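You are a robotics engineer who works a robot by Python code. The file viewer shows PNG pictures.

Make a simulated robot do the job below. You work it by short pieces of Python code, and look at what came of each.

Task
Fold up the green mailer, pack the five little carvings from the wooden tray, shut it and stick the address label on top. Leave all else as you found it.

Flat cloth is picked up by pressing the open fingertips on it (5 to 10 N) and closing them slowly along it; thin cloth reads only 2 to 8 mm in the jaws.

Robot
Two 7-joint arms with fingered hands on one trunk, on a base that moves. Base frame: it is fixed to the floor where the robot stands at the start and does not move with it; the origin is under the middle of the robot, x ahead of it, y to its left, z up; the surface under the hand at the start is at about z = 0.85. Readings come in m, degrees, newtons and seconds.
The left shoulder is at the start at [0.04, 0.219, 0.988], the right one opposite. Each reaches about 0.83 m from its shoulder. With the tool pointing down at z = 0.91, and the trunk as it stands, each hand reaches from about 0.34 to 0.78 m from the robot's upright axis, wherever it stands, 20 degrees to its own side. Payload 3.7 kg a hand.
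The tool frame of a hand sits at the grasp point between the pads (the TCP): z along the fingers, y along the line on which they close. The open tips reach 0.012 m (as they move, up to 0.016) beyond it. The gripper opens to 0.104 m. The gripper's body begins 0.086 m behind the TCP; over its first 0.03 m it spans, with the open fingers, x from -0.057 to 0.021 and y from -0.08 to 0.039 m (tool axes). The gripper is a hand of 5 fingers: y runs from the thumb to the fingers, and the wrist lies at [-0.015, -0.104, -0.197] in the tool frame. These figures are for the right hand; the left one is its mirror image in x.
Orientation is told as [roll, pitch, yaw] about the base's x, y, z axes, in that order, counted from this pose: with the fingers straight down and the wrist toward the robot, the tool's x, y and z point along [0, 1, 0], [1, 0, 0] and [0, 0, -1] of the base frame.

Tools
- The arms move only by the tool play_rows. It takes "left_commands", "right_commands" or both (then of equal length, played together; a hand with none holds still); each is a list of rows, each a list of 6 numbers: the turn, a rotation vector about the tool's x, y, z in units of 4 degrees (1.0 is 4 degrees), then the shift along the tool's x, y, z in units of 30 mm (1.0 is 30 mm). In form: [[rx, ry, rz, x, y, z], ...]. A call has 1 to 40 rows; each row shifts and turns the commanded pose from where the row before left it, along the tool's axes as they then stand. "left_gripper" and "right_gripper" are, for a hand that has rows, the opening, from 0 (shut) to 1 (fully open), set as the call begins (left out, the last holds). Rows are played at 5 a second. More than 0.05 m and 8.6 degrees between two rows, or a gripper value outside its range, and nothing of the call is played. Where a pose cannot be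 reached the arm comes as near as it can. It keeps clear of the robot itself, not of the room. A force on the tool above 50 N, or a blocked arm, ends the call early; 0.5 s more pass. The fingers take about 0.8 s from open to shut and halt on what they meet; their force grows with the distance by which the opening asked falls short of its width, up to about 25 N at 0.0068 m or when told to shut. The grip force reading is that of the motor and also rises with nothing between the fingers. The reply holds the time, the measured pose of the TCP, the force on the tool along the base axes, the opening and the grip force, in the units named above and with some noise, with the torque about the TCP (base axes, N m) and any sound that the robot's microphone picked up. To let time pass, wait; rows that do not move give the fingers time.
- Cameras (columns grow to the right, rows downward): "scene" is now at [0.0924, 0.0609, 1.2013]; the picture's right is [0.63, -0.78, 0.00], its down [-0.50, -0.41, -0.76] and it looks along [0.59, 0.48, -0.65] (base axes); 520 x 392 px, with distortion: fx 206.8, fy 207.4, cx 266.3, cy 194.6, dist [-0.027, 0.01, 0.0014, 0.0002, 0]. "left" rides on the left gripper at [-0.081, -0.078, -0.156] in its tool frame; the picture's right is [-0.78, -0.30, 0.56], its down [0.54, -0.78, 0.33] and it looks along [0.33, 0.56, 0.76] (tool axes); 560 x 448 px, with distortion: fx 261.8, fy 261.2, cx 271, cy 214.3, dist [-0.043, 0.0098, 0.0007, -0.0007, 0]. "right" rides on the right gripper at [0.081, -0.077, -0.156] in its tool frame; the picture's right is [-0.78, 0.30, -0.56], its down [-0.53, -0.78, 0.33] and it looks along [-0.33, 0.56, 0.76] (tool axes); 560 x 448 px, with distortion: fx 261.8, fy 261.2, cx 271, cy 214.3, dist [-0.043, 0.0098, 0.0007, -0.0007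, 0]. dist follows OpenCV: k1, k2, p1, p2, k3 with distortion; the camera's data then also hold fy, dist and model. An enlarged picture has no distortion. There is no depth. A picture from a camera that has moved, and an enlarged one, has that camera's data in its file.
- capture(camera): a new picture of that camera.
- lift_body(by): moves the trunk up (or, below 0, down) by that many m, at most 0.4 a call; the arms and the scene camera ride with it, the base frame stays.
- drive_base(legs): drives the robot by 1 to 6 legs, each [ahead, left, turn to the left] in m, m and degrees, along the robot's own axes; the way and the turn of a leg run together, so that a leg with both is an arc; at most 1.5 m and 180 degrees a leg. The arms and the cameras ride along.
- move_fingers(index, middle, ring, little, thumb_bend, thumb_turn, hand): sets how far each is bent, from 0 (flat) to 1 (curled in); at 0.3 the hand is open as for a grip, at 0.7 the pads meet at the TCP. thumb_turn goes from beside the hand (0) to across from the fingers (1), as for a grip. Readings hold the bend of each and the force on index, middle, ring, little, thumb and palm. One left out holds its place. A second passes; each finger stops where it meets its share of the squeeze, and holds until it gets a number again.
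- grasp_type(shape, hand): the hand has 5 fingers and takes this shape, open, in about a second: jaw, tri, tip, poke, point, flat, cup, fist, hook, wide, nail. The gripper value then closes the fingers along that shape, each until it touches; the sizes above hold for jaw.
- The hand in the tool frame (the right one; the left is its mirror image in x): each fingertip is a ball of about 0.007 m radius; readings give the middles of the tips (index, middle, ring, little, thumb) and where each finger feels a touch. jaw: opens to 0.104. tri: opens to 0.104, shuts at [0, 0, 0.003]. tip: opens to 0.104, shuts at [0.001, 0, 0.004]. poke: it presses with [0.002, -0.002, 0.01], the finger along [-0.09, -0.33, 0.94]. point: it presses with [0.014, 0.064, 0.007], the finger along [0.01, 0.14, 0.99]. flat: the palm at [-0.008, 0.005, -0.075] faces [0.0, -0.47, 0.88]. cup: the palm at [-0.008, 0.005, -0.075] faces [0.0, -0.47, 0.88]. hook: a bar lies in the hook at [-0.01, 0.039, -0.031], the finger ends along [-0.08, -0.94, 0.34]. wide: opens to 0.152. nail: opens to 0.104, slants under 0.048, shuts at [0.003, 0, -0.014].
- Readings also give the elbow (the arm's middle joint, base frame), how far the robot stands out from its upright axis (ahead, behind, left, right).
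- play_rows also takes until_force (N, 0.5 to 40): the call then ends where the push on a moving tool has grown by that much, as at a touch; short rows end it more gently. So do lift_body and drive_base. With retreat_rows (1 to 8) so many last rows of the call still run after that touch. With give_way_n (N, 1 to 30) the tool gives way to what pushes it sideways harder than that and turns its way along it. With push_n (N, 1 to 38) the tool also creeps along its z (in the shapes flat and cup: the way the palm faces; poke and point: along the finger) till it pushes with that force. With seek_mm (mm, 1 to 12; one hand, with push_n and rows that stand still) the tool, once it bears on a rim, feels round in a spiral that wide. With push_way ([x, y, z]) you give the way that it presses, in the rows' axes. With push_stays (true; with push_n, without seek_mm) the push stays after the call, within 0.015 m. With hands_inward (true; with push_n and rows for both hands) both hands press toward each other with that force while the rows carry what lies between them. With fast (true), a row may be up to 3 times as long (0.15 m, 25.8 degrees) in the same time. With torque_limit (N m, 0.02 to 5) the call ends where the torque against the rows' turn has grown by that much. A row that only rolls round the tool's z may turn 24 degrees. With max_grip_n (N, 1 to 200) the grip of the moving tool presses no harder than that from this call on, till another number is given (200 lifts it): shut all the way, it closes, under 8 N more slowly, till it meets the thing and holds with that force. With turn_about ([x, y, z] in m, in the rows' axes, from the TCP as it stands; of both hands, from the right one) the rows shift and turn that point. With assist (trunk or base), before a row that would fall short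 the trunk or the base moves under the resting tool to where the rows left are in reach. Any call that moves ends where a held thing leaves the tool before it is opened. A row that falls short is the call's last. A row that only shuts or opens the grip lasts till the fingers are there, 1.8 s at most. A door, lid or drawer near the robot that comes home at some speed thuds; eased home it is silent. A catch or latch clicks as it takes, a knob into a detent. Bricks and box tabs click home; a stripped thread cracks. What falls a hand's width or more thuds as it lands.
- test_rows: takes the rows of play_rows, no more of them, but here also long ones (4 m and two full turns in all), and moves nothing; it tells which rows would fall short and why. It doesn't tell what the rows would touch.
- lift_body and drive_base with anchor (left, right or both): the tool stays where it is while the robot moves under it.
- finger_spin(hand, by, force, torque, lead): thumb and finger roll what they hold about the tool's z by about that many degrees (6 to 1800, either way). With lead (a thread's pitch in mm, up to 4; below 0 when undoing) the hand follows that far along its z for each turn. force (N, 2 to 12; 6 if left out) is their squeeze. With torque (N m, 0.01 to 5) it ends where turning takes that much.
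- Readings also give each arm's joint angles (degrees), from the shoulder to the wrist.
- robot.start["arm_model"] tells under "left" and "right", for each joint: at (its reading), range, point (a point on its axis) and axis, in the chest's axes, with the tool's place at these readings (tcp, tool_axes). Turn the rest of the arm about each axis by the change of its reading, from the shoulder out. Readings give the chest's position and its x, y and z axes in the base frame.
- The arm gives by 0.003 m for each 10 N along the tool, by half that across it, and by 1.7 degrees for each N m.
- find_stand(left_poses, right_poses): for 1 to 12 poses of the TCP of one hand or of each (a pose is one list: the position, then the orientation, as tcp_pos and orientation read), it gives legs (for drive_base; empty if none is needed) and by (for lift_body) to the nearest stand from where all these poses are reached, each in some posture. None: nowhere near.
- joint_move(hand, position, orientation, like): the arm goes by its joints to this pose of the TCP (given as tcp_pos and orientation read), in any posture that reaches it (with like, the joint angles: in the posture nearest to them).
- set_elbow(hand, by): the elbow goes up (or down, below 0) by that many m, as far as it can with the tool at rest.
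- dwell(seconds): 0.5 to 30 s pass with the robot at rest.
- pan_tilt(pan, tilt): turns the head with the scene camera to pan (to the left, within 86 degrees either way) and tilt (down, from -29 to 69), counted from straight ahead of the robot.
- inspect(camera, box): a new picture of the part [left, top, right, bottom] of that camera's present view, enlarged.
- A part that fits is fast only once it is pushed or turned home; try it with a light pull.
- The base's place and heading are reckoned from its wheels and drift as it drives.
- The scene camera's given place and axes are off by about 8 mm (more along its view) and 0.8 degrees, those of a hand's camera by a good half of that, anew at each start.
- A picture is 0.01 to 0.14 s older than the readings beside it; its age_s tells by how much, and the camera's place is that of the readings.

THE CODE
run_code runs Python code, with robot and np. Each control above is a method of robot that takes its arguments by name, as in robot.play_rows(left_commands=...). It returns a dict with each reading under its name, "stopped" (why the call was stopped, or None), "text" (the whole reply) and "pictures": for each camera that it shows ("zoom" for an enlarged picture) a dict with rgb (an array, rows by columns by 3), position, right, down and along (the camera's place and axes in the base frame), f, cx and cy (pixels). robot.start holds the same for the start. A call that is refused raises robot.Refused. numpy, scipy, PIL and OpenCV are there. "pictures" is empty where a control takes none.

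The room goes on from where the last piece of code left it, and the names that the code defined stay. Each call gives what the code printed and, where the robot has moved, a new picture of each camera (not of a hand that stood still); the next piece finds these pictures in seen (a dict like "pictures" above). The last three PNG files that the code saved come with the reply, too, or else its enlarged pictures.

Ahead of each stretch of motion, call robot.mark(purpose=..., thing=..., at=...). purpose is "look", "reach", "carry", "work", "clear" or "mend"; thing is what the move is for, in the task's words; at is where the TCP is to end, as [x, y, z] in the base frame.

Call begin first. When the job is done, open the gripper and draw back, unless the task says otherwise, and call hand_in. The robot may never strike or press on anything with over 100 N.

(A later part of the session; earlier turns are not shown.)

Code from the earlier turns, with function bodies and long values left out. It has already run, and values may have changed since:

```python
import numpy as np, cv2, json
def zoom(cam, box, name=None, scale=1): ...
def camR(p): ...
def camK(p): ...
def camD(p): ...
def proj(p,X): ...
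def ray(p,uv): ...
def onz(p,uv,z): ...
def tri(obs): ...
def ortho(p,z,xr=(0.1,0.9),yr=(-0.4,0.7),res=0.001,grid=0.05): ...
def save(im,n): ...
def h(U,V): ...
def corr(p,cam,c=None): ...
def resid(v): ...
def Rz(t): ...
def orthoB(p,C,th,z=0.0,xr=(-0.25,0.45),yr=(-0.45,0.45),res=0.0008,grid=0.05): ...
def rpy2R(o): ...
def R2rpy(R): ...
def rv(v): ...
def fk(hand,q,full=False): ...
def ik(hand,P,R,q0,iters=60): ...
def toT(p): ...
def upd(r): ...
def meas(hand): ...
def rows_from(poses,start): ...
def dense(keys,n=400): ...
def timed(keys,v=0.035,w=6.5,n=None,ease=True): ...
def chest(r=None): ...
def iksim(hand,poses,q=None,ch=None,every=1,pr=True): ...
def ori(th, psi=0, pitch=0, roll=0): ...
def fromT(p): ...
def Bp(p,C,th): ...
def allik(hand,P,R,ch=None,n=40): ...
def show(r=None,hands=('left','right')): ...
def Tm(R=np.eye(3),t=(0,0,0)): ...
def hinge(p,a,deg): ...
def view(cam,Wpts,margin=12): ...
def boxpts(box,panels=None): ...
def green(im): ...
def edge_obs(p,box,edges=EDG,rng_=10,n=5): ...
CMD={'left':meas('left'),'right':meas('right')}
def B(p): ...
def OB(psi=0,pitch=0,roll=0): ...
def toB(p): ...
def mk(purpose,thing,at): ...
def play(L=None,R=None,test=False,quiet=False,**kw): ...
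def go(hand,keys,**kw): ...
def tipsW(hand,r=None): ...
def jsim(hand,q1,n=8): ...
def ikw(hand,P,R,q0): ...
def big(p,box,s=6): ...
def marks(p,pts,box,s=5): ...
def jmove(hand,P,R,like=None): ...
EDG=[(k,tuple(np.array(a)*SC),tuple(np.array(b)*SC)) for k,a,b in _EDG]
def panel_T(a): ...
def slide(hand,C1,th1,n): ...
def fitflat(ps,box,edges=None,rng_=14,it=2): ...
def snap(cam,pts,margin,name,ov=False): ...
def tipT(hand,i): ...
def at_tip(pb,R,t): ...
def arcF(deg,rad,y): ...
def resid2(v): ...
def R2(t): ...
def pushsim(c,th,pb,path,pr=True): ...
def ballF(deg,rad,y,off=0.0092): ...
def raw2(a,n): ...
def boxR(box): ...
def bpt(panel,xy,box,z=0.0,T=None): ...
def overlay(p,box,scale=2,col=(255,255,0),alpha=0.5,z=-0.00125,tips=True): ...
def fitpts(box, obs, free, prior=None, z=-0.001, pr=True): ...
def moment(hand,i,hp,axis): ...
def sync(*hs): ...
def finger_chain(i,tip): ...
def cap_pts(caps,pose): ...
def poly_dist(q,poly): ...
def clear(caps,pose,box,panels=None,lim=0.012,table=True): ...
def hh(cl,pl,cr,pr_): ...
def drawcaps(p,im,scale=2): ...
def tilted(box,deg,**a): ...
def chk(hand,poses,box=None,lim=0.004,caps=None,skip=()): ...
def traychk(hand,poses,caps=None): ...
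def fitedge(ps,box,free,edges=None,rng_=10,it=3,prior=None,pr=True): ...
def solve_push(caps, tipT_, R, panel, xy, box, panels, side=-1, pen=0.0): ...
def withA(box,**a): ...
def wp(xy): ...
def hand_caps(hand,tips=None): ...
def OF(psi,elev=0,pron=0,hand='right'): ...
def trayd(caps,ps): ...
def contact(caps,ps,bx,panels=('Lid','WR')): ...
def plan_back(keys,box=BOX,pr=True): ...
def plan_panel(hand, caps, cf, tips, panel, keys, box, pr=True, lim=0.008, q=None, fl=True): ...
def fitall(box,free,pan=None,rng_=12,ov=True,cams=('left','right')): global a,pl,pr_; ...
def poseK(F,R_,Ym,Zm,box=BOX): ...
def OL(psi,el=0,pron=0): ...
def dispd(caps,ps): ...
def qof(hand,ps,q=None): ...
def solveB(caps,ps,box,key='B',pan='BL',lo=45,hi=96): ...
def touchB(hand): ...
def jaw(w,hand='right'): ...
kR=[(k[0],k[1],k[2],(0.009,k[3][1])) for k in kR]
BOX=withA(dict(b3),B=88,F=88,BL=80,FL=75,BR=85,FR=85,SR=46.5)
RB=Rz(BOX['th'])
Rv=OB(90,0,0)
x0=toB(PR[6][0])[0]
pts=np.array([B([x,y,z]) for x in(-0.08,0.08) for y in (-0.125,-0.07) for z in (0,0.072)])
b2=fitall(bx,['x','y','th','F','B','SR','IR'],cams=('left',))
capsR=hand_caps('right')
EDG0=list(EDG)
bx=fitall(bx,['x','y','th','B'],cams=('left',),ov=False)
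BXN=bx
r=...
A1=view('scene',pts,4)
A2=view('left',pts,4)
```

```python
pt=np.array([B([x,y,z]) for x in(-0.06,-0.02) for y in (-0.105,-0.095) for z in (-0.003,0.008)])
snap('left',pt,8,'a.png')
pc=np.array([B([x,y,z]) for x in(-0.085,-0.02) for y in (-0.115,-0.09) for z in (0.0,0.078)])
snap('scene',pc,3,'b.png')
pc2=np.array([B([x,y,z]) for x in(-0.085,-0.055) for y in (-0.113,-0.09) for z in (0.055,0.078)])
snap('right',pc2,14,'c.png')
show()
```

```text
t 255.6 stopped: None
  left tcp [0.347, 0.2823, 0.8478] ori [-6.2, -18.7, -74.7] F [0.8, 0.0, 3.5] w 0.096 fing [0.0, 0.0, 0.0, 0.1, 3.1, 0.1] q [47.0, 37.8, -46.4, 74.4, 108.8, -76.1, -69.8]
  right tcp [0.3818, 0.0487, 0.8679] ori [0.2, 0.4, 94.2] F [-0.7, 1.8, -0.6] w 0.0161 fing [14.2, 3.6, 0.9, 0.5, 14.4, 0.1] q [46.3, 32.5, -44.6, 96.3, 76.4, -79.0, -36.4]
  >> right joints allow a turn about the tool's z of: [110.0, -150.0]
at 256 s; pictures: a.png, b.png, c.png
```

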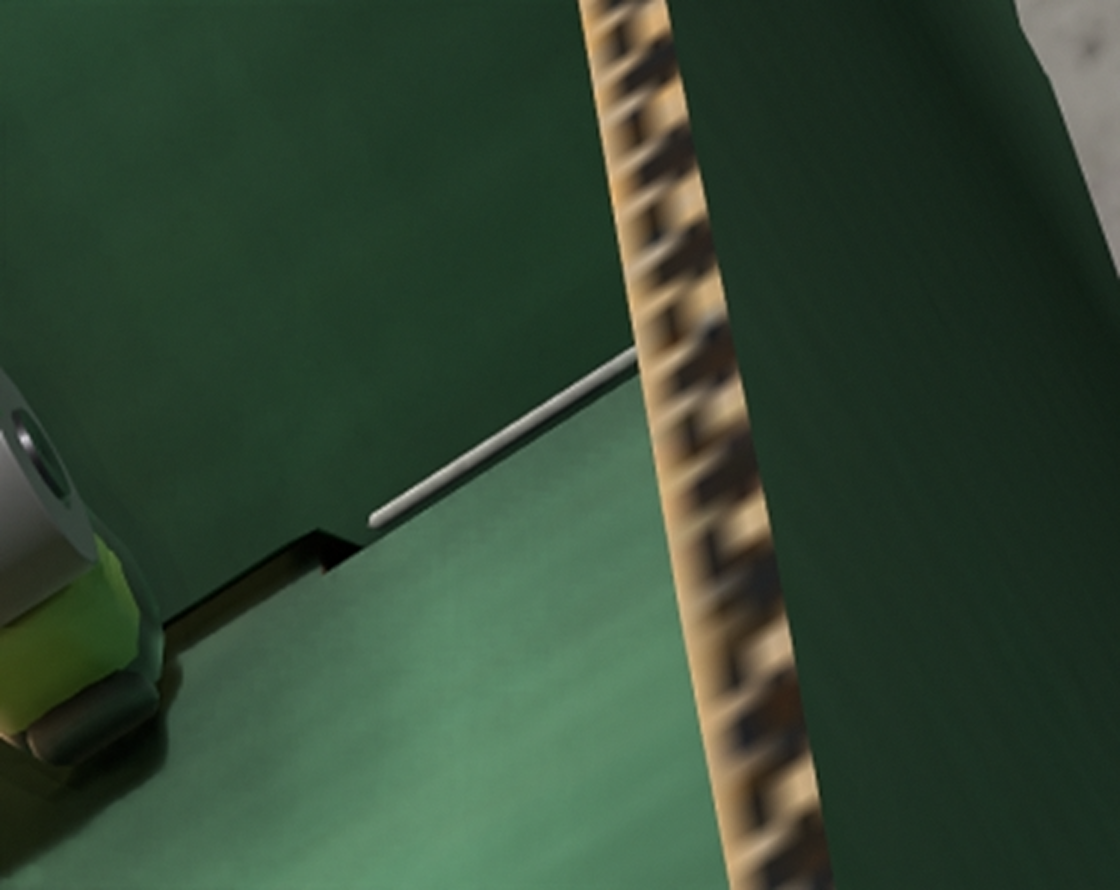

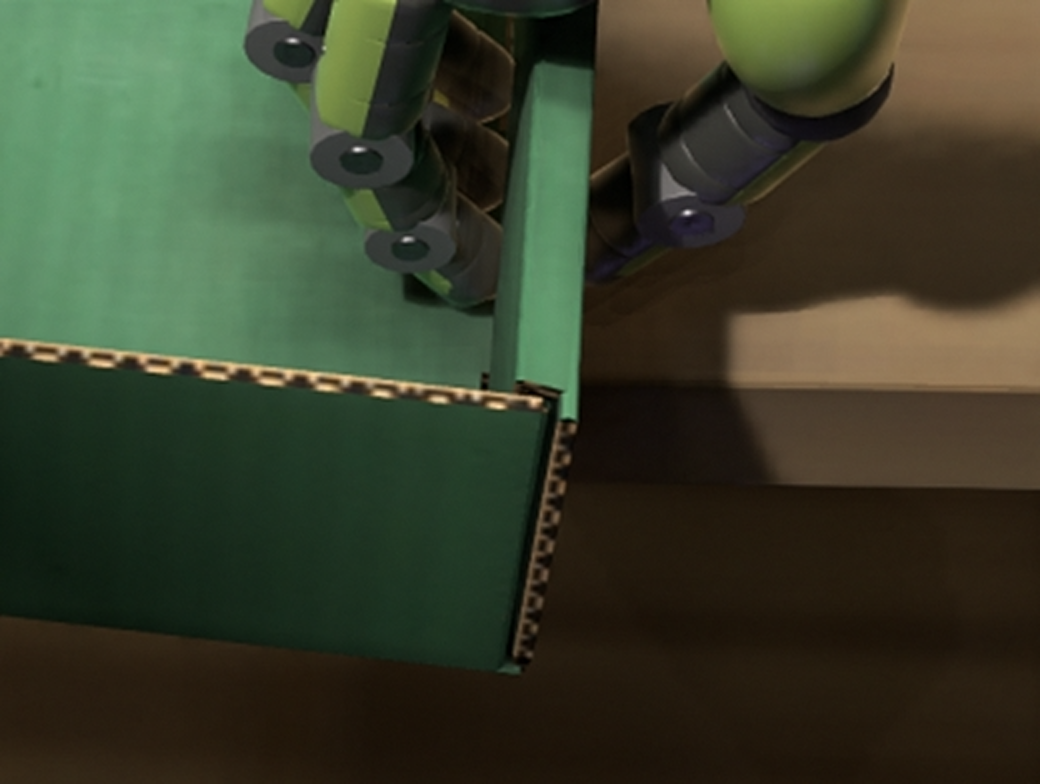

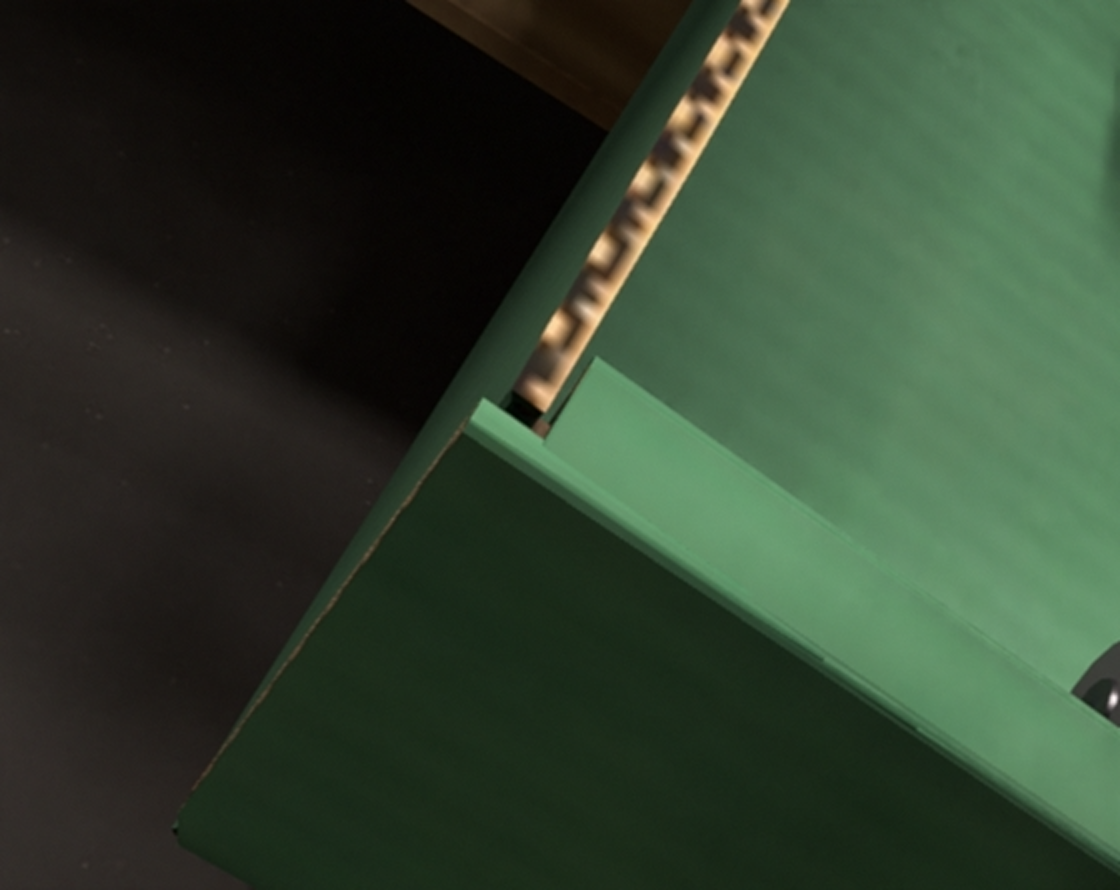

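```python
sync('right')
mk('work','green mailer: right inner wall',B([x0,-0.107,0.011]))
r=play(R=[CMD['right']]*8,push_n=15)
print(touchB('right'),np.round(toB(tipsW('right')),4))
pt=np.array([B([x,y,z]) for x in(-0.06,-0.02) for y in (-0.105,-0.095) for z in (-0.003,0.008)])
snap('left',pt,8,'a.png')
snap('scene',pc,3,'b.png')
```

```text
right off target 0.0043 m 0.5 deg
t 257.4 stopped: None
  right tcp [0.3829, 0.049, 0.8647] ori [0.1, -0.1, 94.3] F [-2.4, -0.7, 15.3] w 0.0116 fing [23.2, 5.7, 0.8, 0.9, 21.3, 0.0] q [45.8, 32.3, -44.5, 95.5, 76.5, -78.3, -37.4]
  >> right joints allow a turn about the tool's z of: [110.0, -150.0]
[[-0.0099, -0.0989, 0.0079], [0.0094, -0.1007, 0.0105], [0.025, -0.0992, 0.0145], [0.0399, -0.0997, 0.0257], [-0.0011, -0.1098, 0.0121]] [[-0.0074 -0.0949  0.0102]
 [ 0.0092 -0.095   0.0105]
 [ 0.0245 -0.0937  0.0148]
 [ 0.0409 -0.094   0.0253]
 [-0.0018 -0.1134  0.0122]]
at 257 s; pictures: scene, right, a.png, b.png
```

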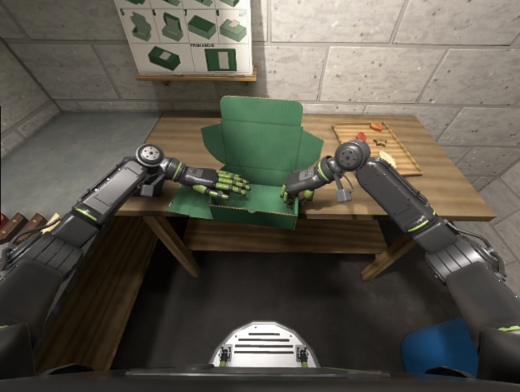

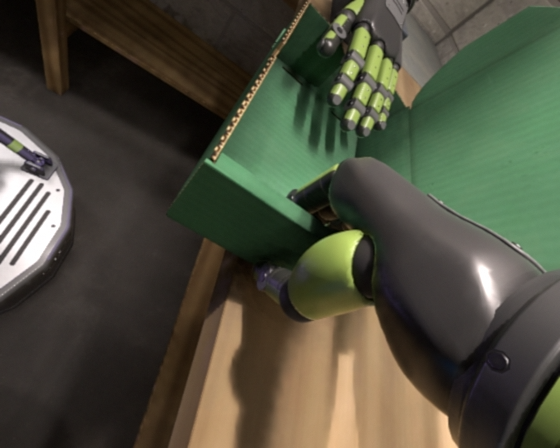

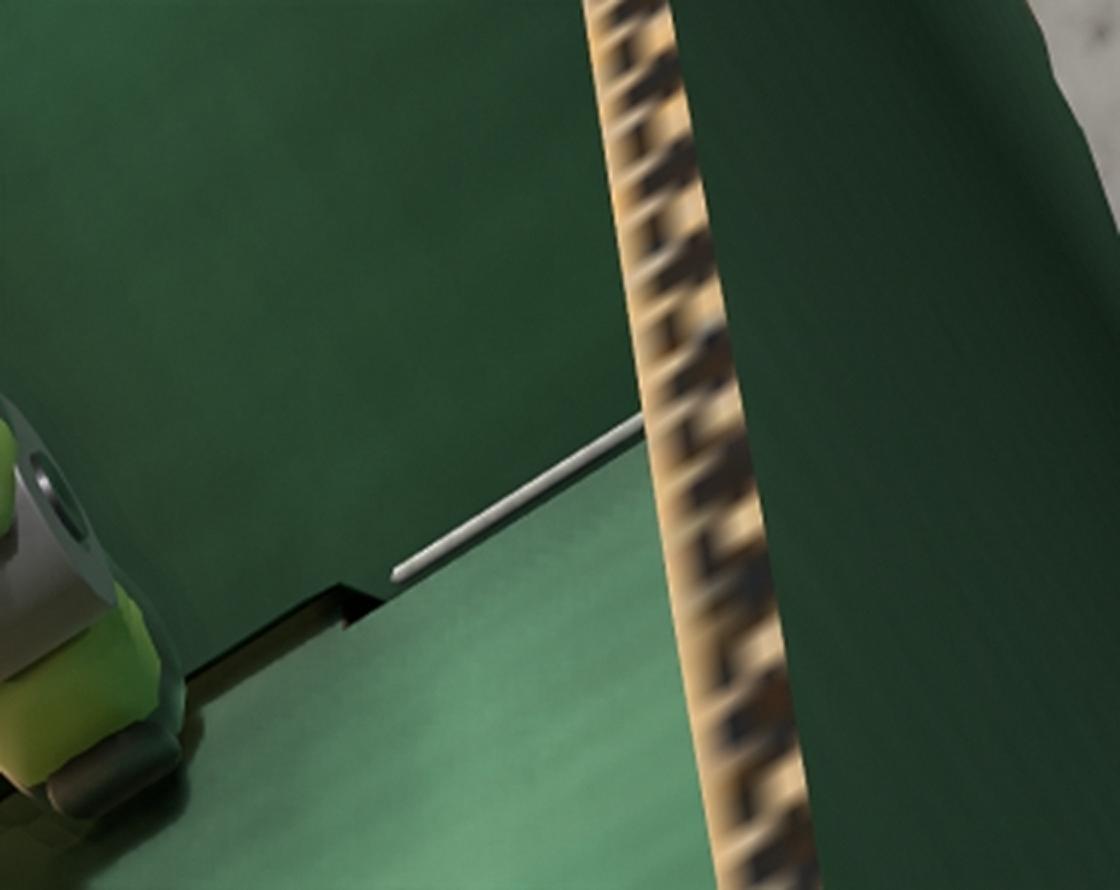

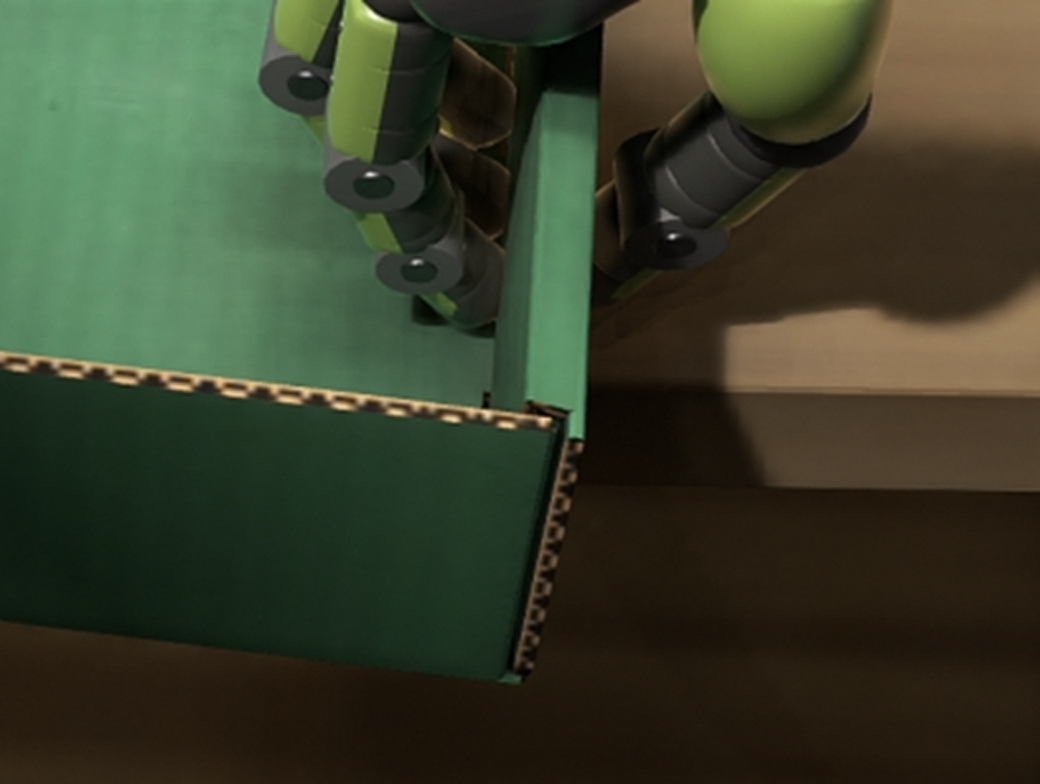

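```python
sync('right');print(np.round(toB(CMD['right'][0]),4))
Pm=toB(meas('right')[0]);print(Pm)
r=play(R=go('right',[(B([Pm[0]-0.001,Pm[1]+0.001,0.0145]),Rv)],n=3,ease=False),right_gripper=0.019/0.152)
print(touchB('right'),np.round(toB(tipsW('right')),4))
snap('left',pt,8,'a.png')
snap('scene',pc,3,'b.png')
```

```text
[-0.0022 -0.1089  0.0049]
[-0.0015 -0.1068  0.0135]
  right off target 0.0010 m 0.7 deg
t 259.1 stopped: None
  right tcp [0.3827, 0.0496, 0.8659] ori [0.1, 0.6, 94.2] F [0.3, -0.1, 0.3] w 0.0181 fing [0.4, 0.1, 0.0, 0.1, 0.3, 0.0] q [46.4, 32.2, -44.7, 96.2, 76.1, -79.0, -36.2]
  >> right joints allow a turn about the tool's z of: [110.0, -150.0]
[[-0.0089, -0.0989, 0.0117], None, None, None, None] [[-0.0091 -0.0938  0.0116]
 [ 0.0098 -0.0927  0.0113]
 [ 0.0261 -0.0915  0.016 ]
 [ 0.0398 -0.0888  0.0267]
 [-0.0016 -0.1171  0.0134]]
at 259 s; pictures: scene, right, a.png, b.png
```

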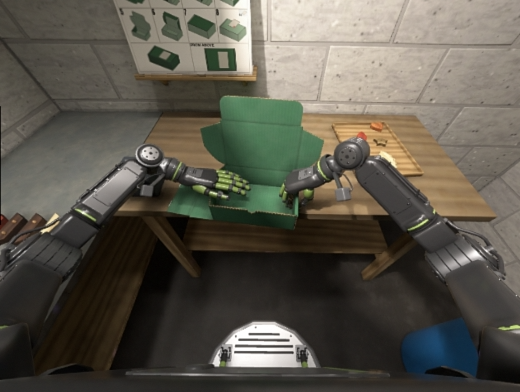

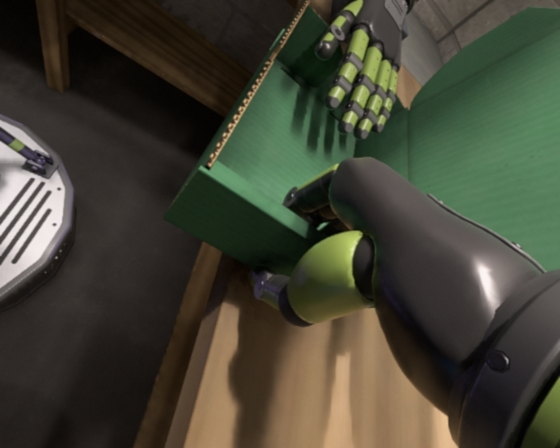

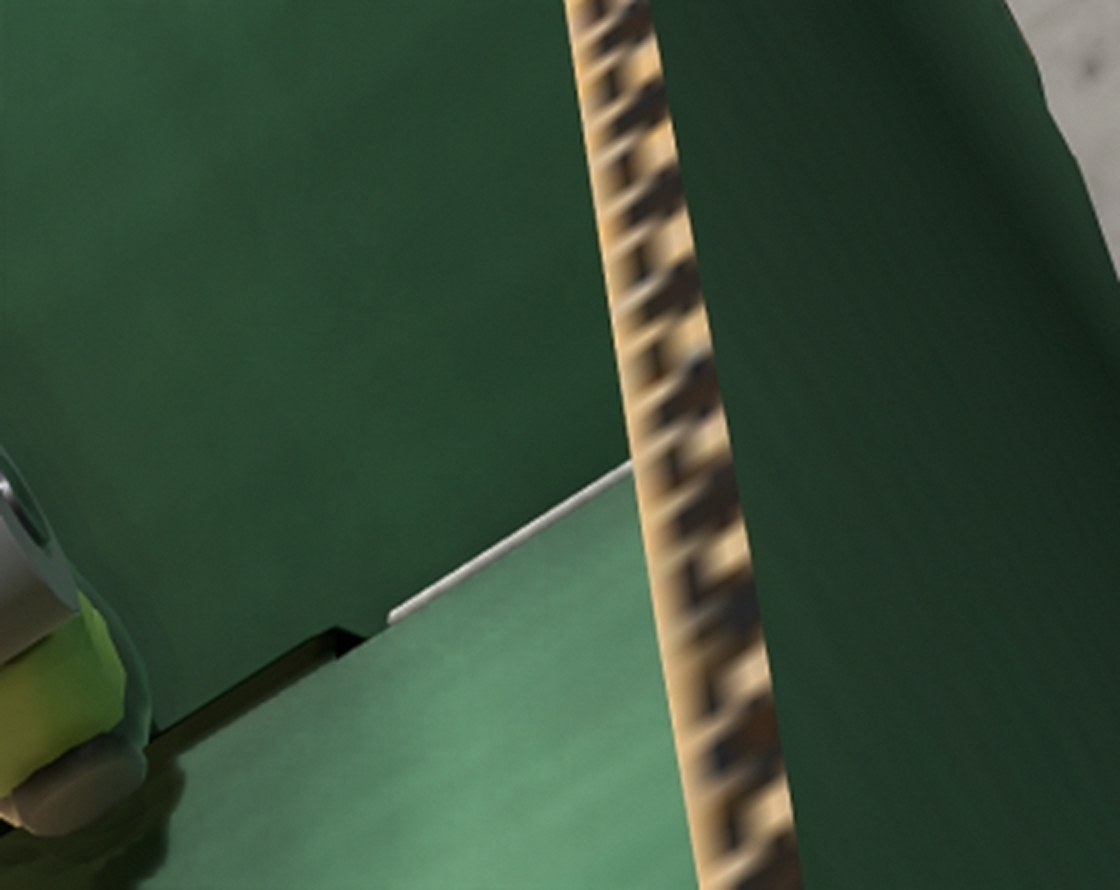

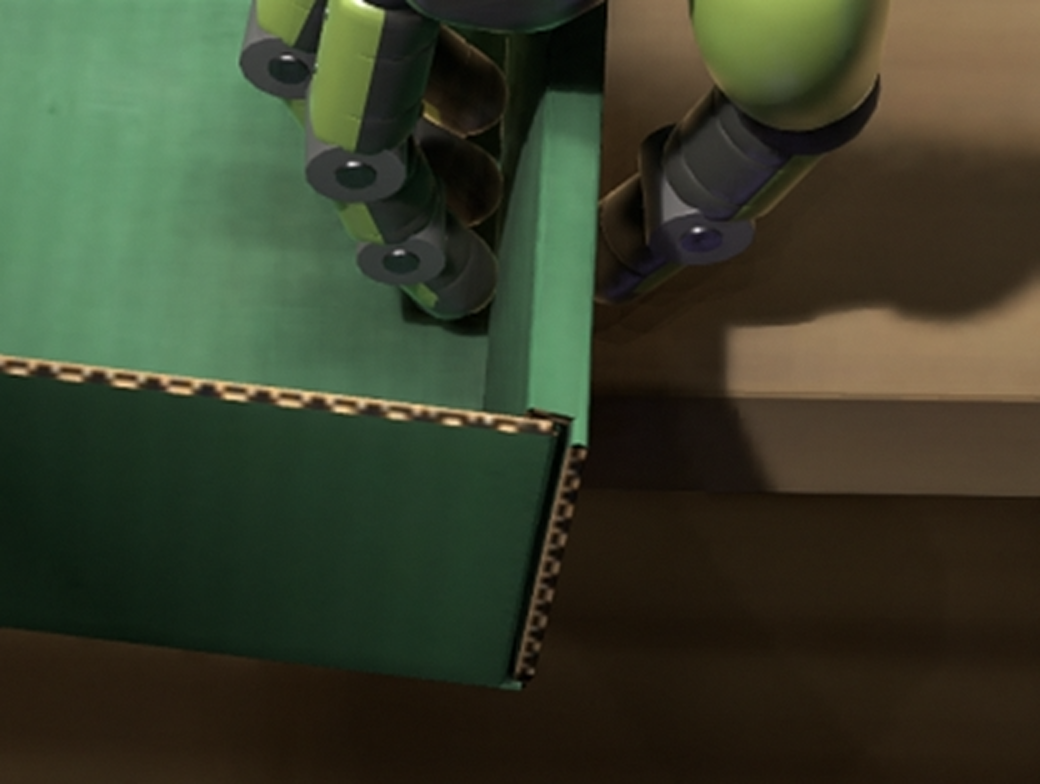

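```python
sync('right')
mk('work','green mailer: top of right side wall',B([0.003,-0.1078,0.08]))
r=play(R=go('right',[(B([0.0,-0.1055,0.06]),Rv),(B([0.003,-0.1078,0.091]),Rv)],v=0.025),right_gripper=0.028/0.152)
snap('left',pt,8,'a.png')
snap('scene',pc,10,'b.png')
```

```text
right off target 0.0007 m 0.2 deg
t 260.5 stopped: None
  right tcp [0.3877, 0.0486, 0.9416] ori [0.2, 0.1, 94.5] F [0.0, 0.5, 0.2] w 0.0277 fing [0.0, 0.1, 0.0, 0.0, 0.0, 0.0] q [54.1, 32.0, -41.9, 97.5, 81.1, -86.3, -31.7]
  >> right joints allow a turn about the tool's z of: [210.0, -150.0]
at 261 s; pictures: scene, right, a.png, b.png
```

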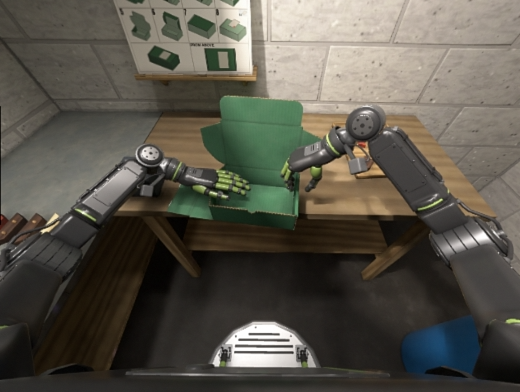

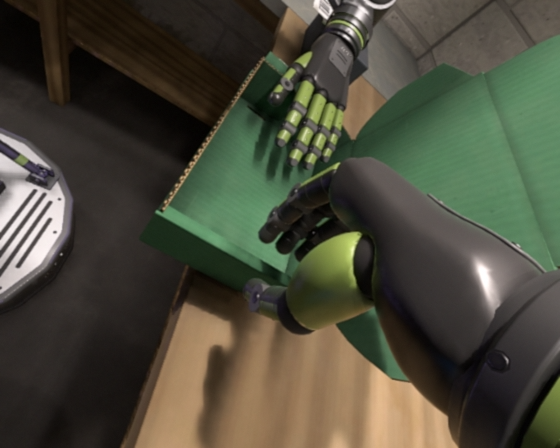

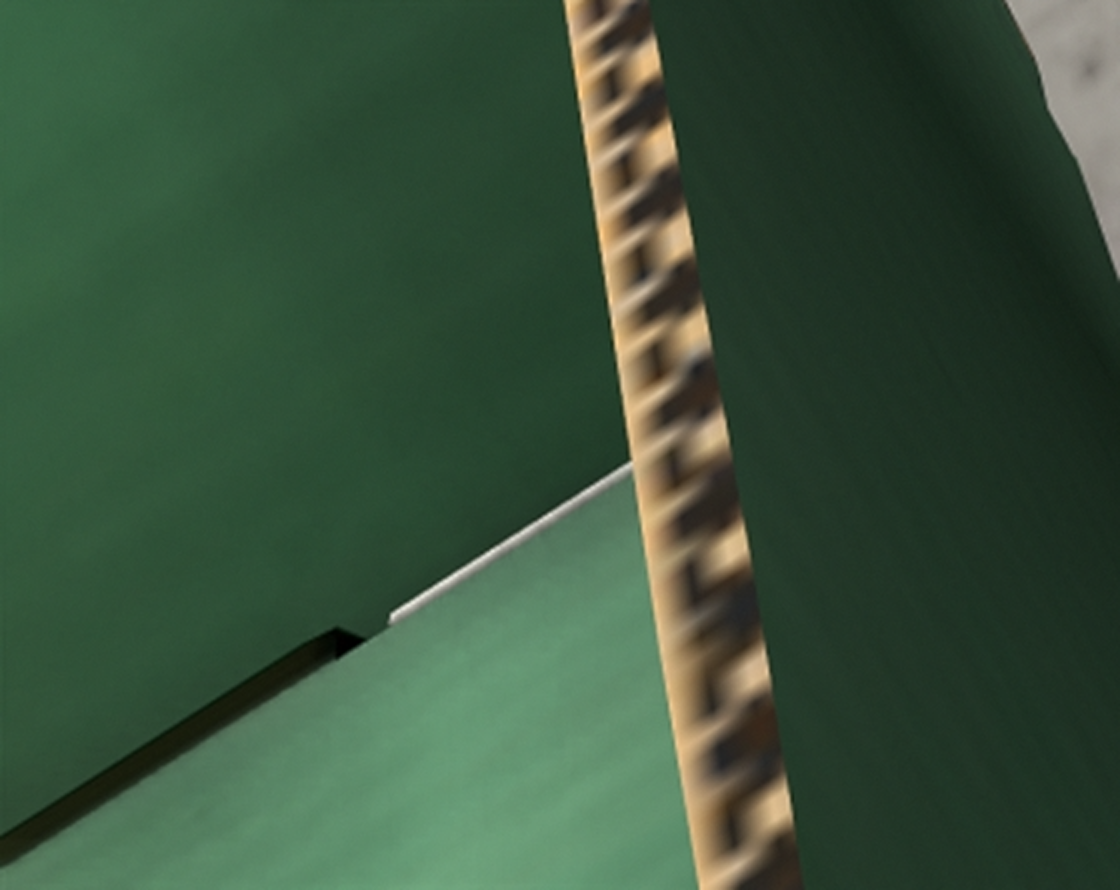

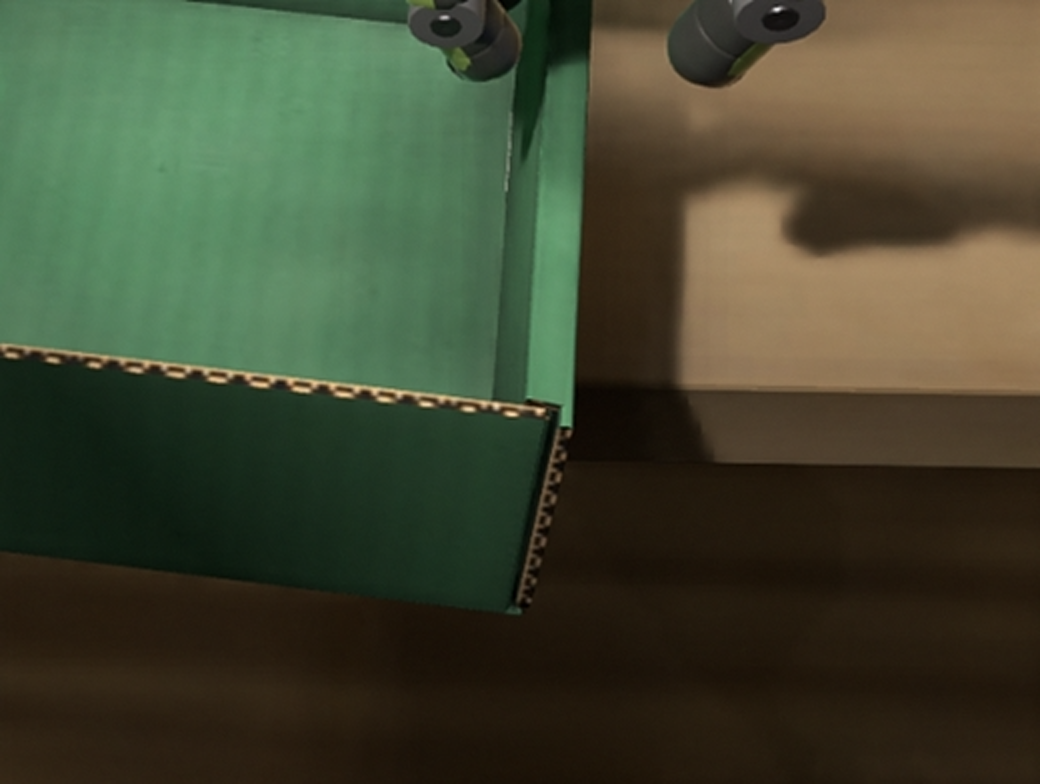

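```python
r=play(R=[CMD['right']]*9,push_n=14,right_gripper=0.0)
print(touchB('right'),np.round(toB(tipsW('right')),4))
snap('left',pt,8,'a.png')
snap('scene',pc,10,'b.png')
```

```text
right off target 0.0101 m 0.6 deg
t 263.5 stopped: None
  right tcp [0.3899, 0.0506, 0.9327] ori [-0.2, -0.5, 94.3] F [3.5, 2.8, 13.2] w 0.0001 fing [35.8, 0.0, 0.0, 0.1, 0.0, 0.1] q [52.9, 32.0, -42.0, 97.3, 80.5, -84.8, -32.7]
  >> right joints allow a turn about the tool's z of: [100.0, -150.0]
  >> heard: click, click
[[-0.0001, -0.1033, 0.0743], None, None, None, None] [[-0.0012 -0.1033  0.077 ]
 [ 0.0166 -0.1063  0.079 ]
 [ 0.0329 -0.1056  0.082 ]
 [ 0.048  -0.1044  0.0937]
 [ 0.0075 -0.1081  0.0807]]
at 264 s; pictures: scene, right, a.png, b.png
```

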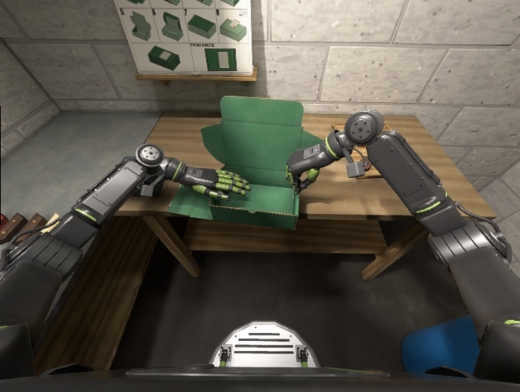

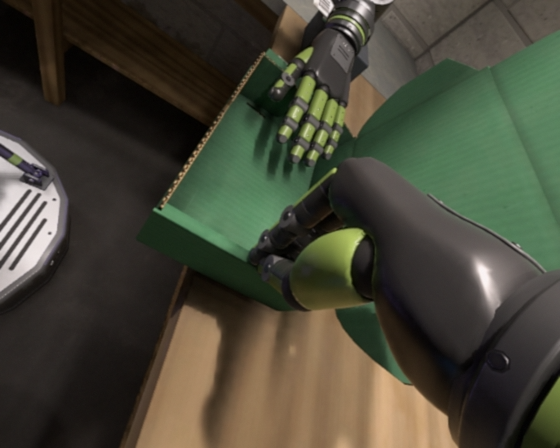

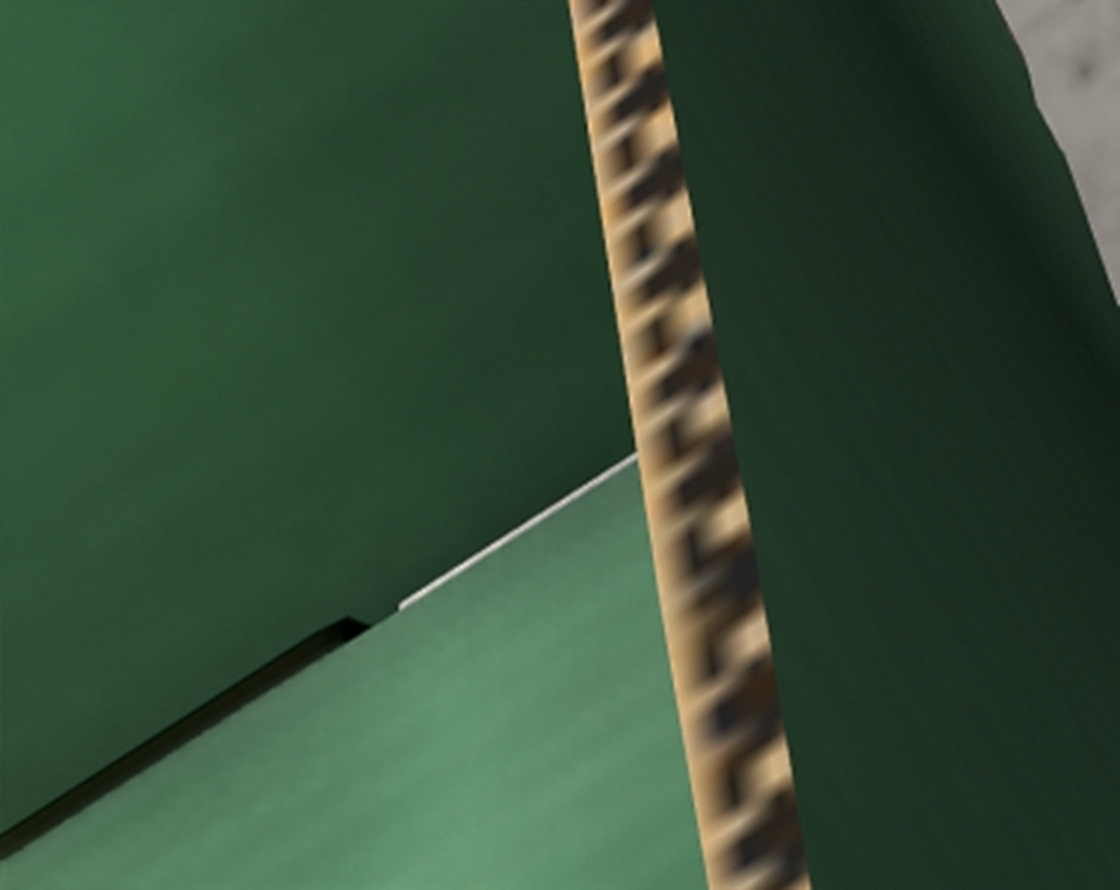

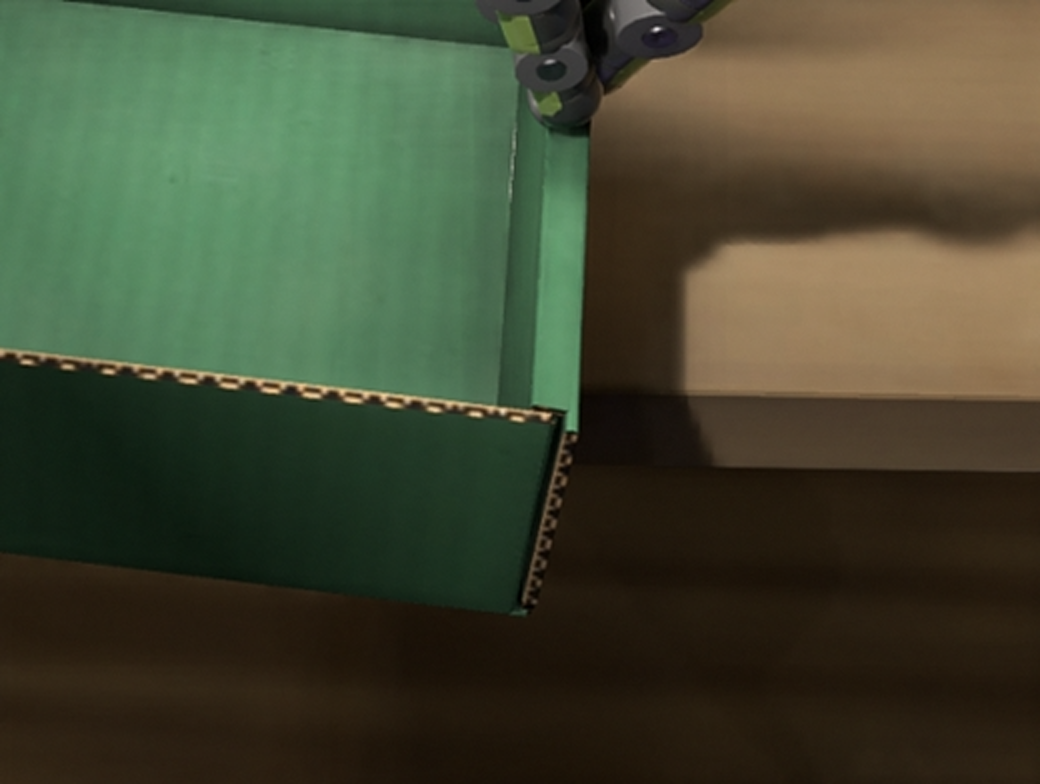

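```python
import linecache
ks=[k for k in linecache.cache if not k.startswith('/')]
print(len(ks),ks[-20:])
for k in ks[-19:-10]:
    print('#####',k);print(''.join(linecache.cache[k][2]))
```

```text
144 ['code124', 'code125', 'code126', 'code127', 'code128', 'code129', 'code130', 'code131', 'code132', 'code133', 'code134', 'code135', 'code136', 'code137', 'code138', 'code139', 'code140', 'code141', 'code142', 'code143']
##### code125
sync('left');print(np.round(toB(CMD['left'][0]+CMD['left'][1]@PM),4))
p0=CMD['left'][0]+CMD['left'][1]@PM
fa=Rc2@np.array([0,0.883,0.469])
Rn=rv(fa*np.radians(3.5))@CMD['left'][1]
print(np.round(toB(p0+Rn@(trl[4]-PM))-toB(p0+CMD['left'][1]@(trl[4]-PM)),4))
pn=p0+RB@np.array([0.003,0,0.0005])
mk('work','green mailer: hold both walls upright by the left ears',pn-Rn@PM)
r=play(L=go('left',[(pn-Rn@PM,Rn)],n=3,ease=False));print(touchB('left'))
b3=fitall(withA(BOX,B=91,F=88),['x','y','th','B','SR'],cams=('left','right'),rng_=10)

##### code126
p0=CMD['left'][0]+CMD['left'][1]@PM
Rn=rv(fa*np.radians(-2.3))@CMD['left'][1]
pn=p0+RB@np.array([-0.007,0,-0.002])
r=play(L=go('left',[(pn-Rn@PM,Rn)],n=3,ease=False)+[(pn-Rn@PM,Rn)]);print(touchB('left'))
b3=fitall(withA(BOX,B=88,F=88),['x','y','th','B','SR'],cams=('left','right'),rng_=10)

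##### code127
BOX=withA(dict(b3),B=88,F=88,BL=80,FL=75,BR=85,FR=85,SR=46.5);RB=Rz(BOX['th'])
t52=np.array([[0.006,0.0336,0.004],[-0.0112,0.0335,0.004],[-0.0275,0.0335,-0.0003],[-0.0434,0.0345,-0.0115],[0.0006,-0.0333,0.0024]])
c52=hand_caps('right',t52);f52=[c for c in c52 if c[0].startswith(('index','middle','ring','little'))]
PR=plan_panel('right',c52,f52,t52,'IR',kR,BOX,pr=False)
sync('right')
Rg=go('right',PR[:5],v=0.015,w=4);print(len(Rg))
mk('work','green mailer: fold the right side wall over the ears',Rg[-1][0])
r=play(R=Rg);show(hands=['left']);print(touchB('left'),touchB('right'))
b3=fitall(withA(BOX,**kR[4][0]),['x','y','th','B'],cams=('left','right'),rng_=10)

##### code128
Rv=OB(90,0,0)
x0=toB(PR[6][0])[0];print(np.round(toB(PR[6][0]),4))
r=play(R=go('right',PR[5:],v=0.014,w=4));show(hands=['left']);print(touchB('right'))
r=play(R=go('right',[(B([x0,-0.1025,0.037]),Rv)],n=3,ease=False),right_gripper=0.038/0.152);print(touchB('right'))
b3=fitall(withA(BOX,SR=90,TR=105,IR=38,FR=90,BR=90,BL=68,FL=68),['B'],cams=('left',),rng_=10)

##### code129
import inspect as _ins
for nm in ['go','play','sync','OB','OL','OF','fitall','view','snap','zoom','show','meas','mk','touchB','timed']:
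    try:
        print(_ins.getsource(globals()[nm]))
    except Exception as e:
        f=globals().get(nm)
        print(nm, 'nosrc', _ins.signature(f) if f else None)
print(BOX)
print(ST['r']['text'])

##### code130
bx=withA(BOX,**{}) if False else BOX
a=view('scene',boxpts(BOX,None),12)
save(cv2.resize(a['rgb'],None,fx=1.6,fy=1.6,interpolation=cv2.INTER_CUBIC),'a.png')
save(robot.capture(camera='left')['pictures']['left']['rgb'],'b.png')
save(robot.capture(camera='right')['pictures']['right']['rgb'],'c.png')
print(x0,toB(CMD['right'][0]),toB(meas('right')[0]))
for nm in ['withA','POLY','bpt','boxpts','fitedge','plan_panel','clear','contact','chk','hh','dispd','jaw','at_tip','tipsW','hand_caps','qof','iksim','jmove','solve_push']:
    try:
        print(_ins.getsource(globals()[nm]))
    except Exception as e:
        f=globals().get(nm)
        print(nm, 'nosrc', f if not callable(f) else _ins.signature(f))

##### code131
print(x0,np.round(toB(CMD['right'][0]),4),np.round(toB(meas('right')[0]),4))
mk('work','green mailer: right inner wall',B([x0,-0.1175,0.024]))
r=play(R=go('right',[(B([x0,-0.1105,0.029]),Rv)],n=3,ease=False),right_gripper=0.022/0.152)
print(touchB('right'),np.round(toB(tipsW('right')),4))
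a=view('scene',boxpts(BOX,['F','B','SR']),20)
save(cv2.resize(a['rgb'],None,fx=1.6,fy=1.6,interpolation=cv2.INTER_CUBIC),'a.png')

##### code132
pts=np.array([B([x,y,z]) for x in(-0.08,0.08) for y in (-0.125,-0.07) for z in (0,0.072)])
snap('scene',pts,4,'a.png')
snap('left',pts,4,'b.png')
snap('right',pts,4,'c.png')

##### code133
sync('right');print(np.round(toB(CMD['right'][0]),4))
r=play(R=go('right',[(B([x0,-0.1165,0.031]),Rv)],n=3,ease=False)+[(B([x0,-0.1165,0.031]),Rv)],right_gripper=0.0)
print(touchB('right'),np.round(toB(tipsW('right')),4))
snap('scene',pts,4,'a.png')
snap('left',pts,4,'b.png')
at 264 s; pictures: none, as the robot has not moved
```

```python
print(kR and [(k[0],np.round(R2rpy(RB.T@k[1])),k[2],k[3]) for k in kR])
bx=withA(BXN,F=90,B=89,SR=90,TR=88,IR=92,FR=90,BR=90,FL=68,BL=68)
bx['C']=bx['C']+RB@np.array([0,0.010,0])
EDG[:]=[e for e in EDG0 if e[0] in('Flap','IL','WL','WR','F')]
bx=fitall(bx,['x','y','th','B','F'],cams=('left',),rng_=8)
EDG[:]=EDG0
zoom('scene',[0,80,260,330],'c.png',2)
```

```text
[({'SR': 46}, array([  0., -34.,  88.]), 1, (0.009, -0.256)), ({'SR': 68, 'TR': 2, 'IR': 2}, array([ -0., -32.,  89.]), 1, (0.009, -0.256)), ({'SR': 90, 'TR': 7, 'IR': 6, 'FR': 90, 'BR': 90}, array([  0., -28.,  90.]), 1, (0.009, -0.255)), ({'SR': 90, 'TR': 22, 'IR': 19, 'FR': 90, 'BR': 90}, array([  0., -20.,  90.]), 1, (0.009, -0.251)), ({'SR': 90, 'TR': 42, 'IR': 24, 'FR': 90, 'BR': 90}, array([ -0., -11.,  90.]), 1, (0.009, -0.247)), ({'SR': 90, 'TR': 74, 'IR': 16, 'FR': 90, 'BR': 90}, array([-0., -3., 90.]), 1, (0.009, -0.244)), ({'SR': 90, 'TR': 98, 'IR': 17, 'FR': 90, 'BR': 90}, array([ 0.,  0., 90.]), 1, (0.009, -0.244))]
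C T [0.4016 0.0814 0.8512] th 5.3 pit 0.0 rol 0.0 {'F': 90.1, 'B': 84.3, 'FL': 68.0, 'FR': 90.0, 'BL': 68.0, 'BR': 90.0, 'WR': 5.0, 'SR': 90.0, 'TR': 88.0, 'IR': 92.0} [22, 11] res 0.59
at 264 s; pictures: a.png, b.png, c.png
```

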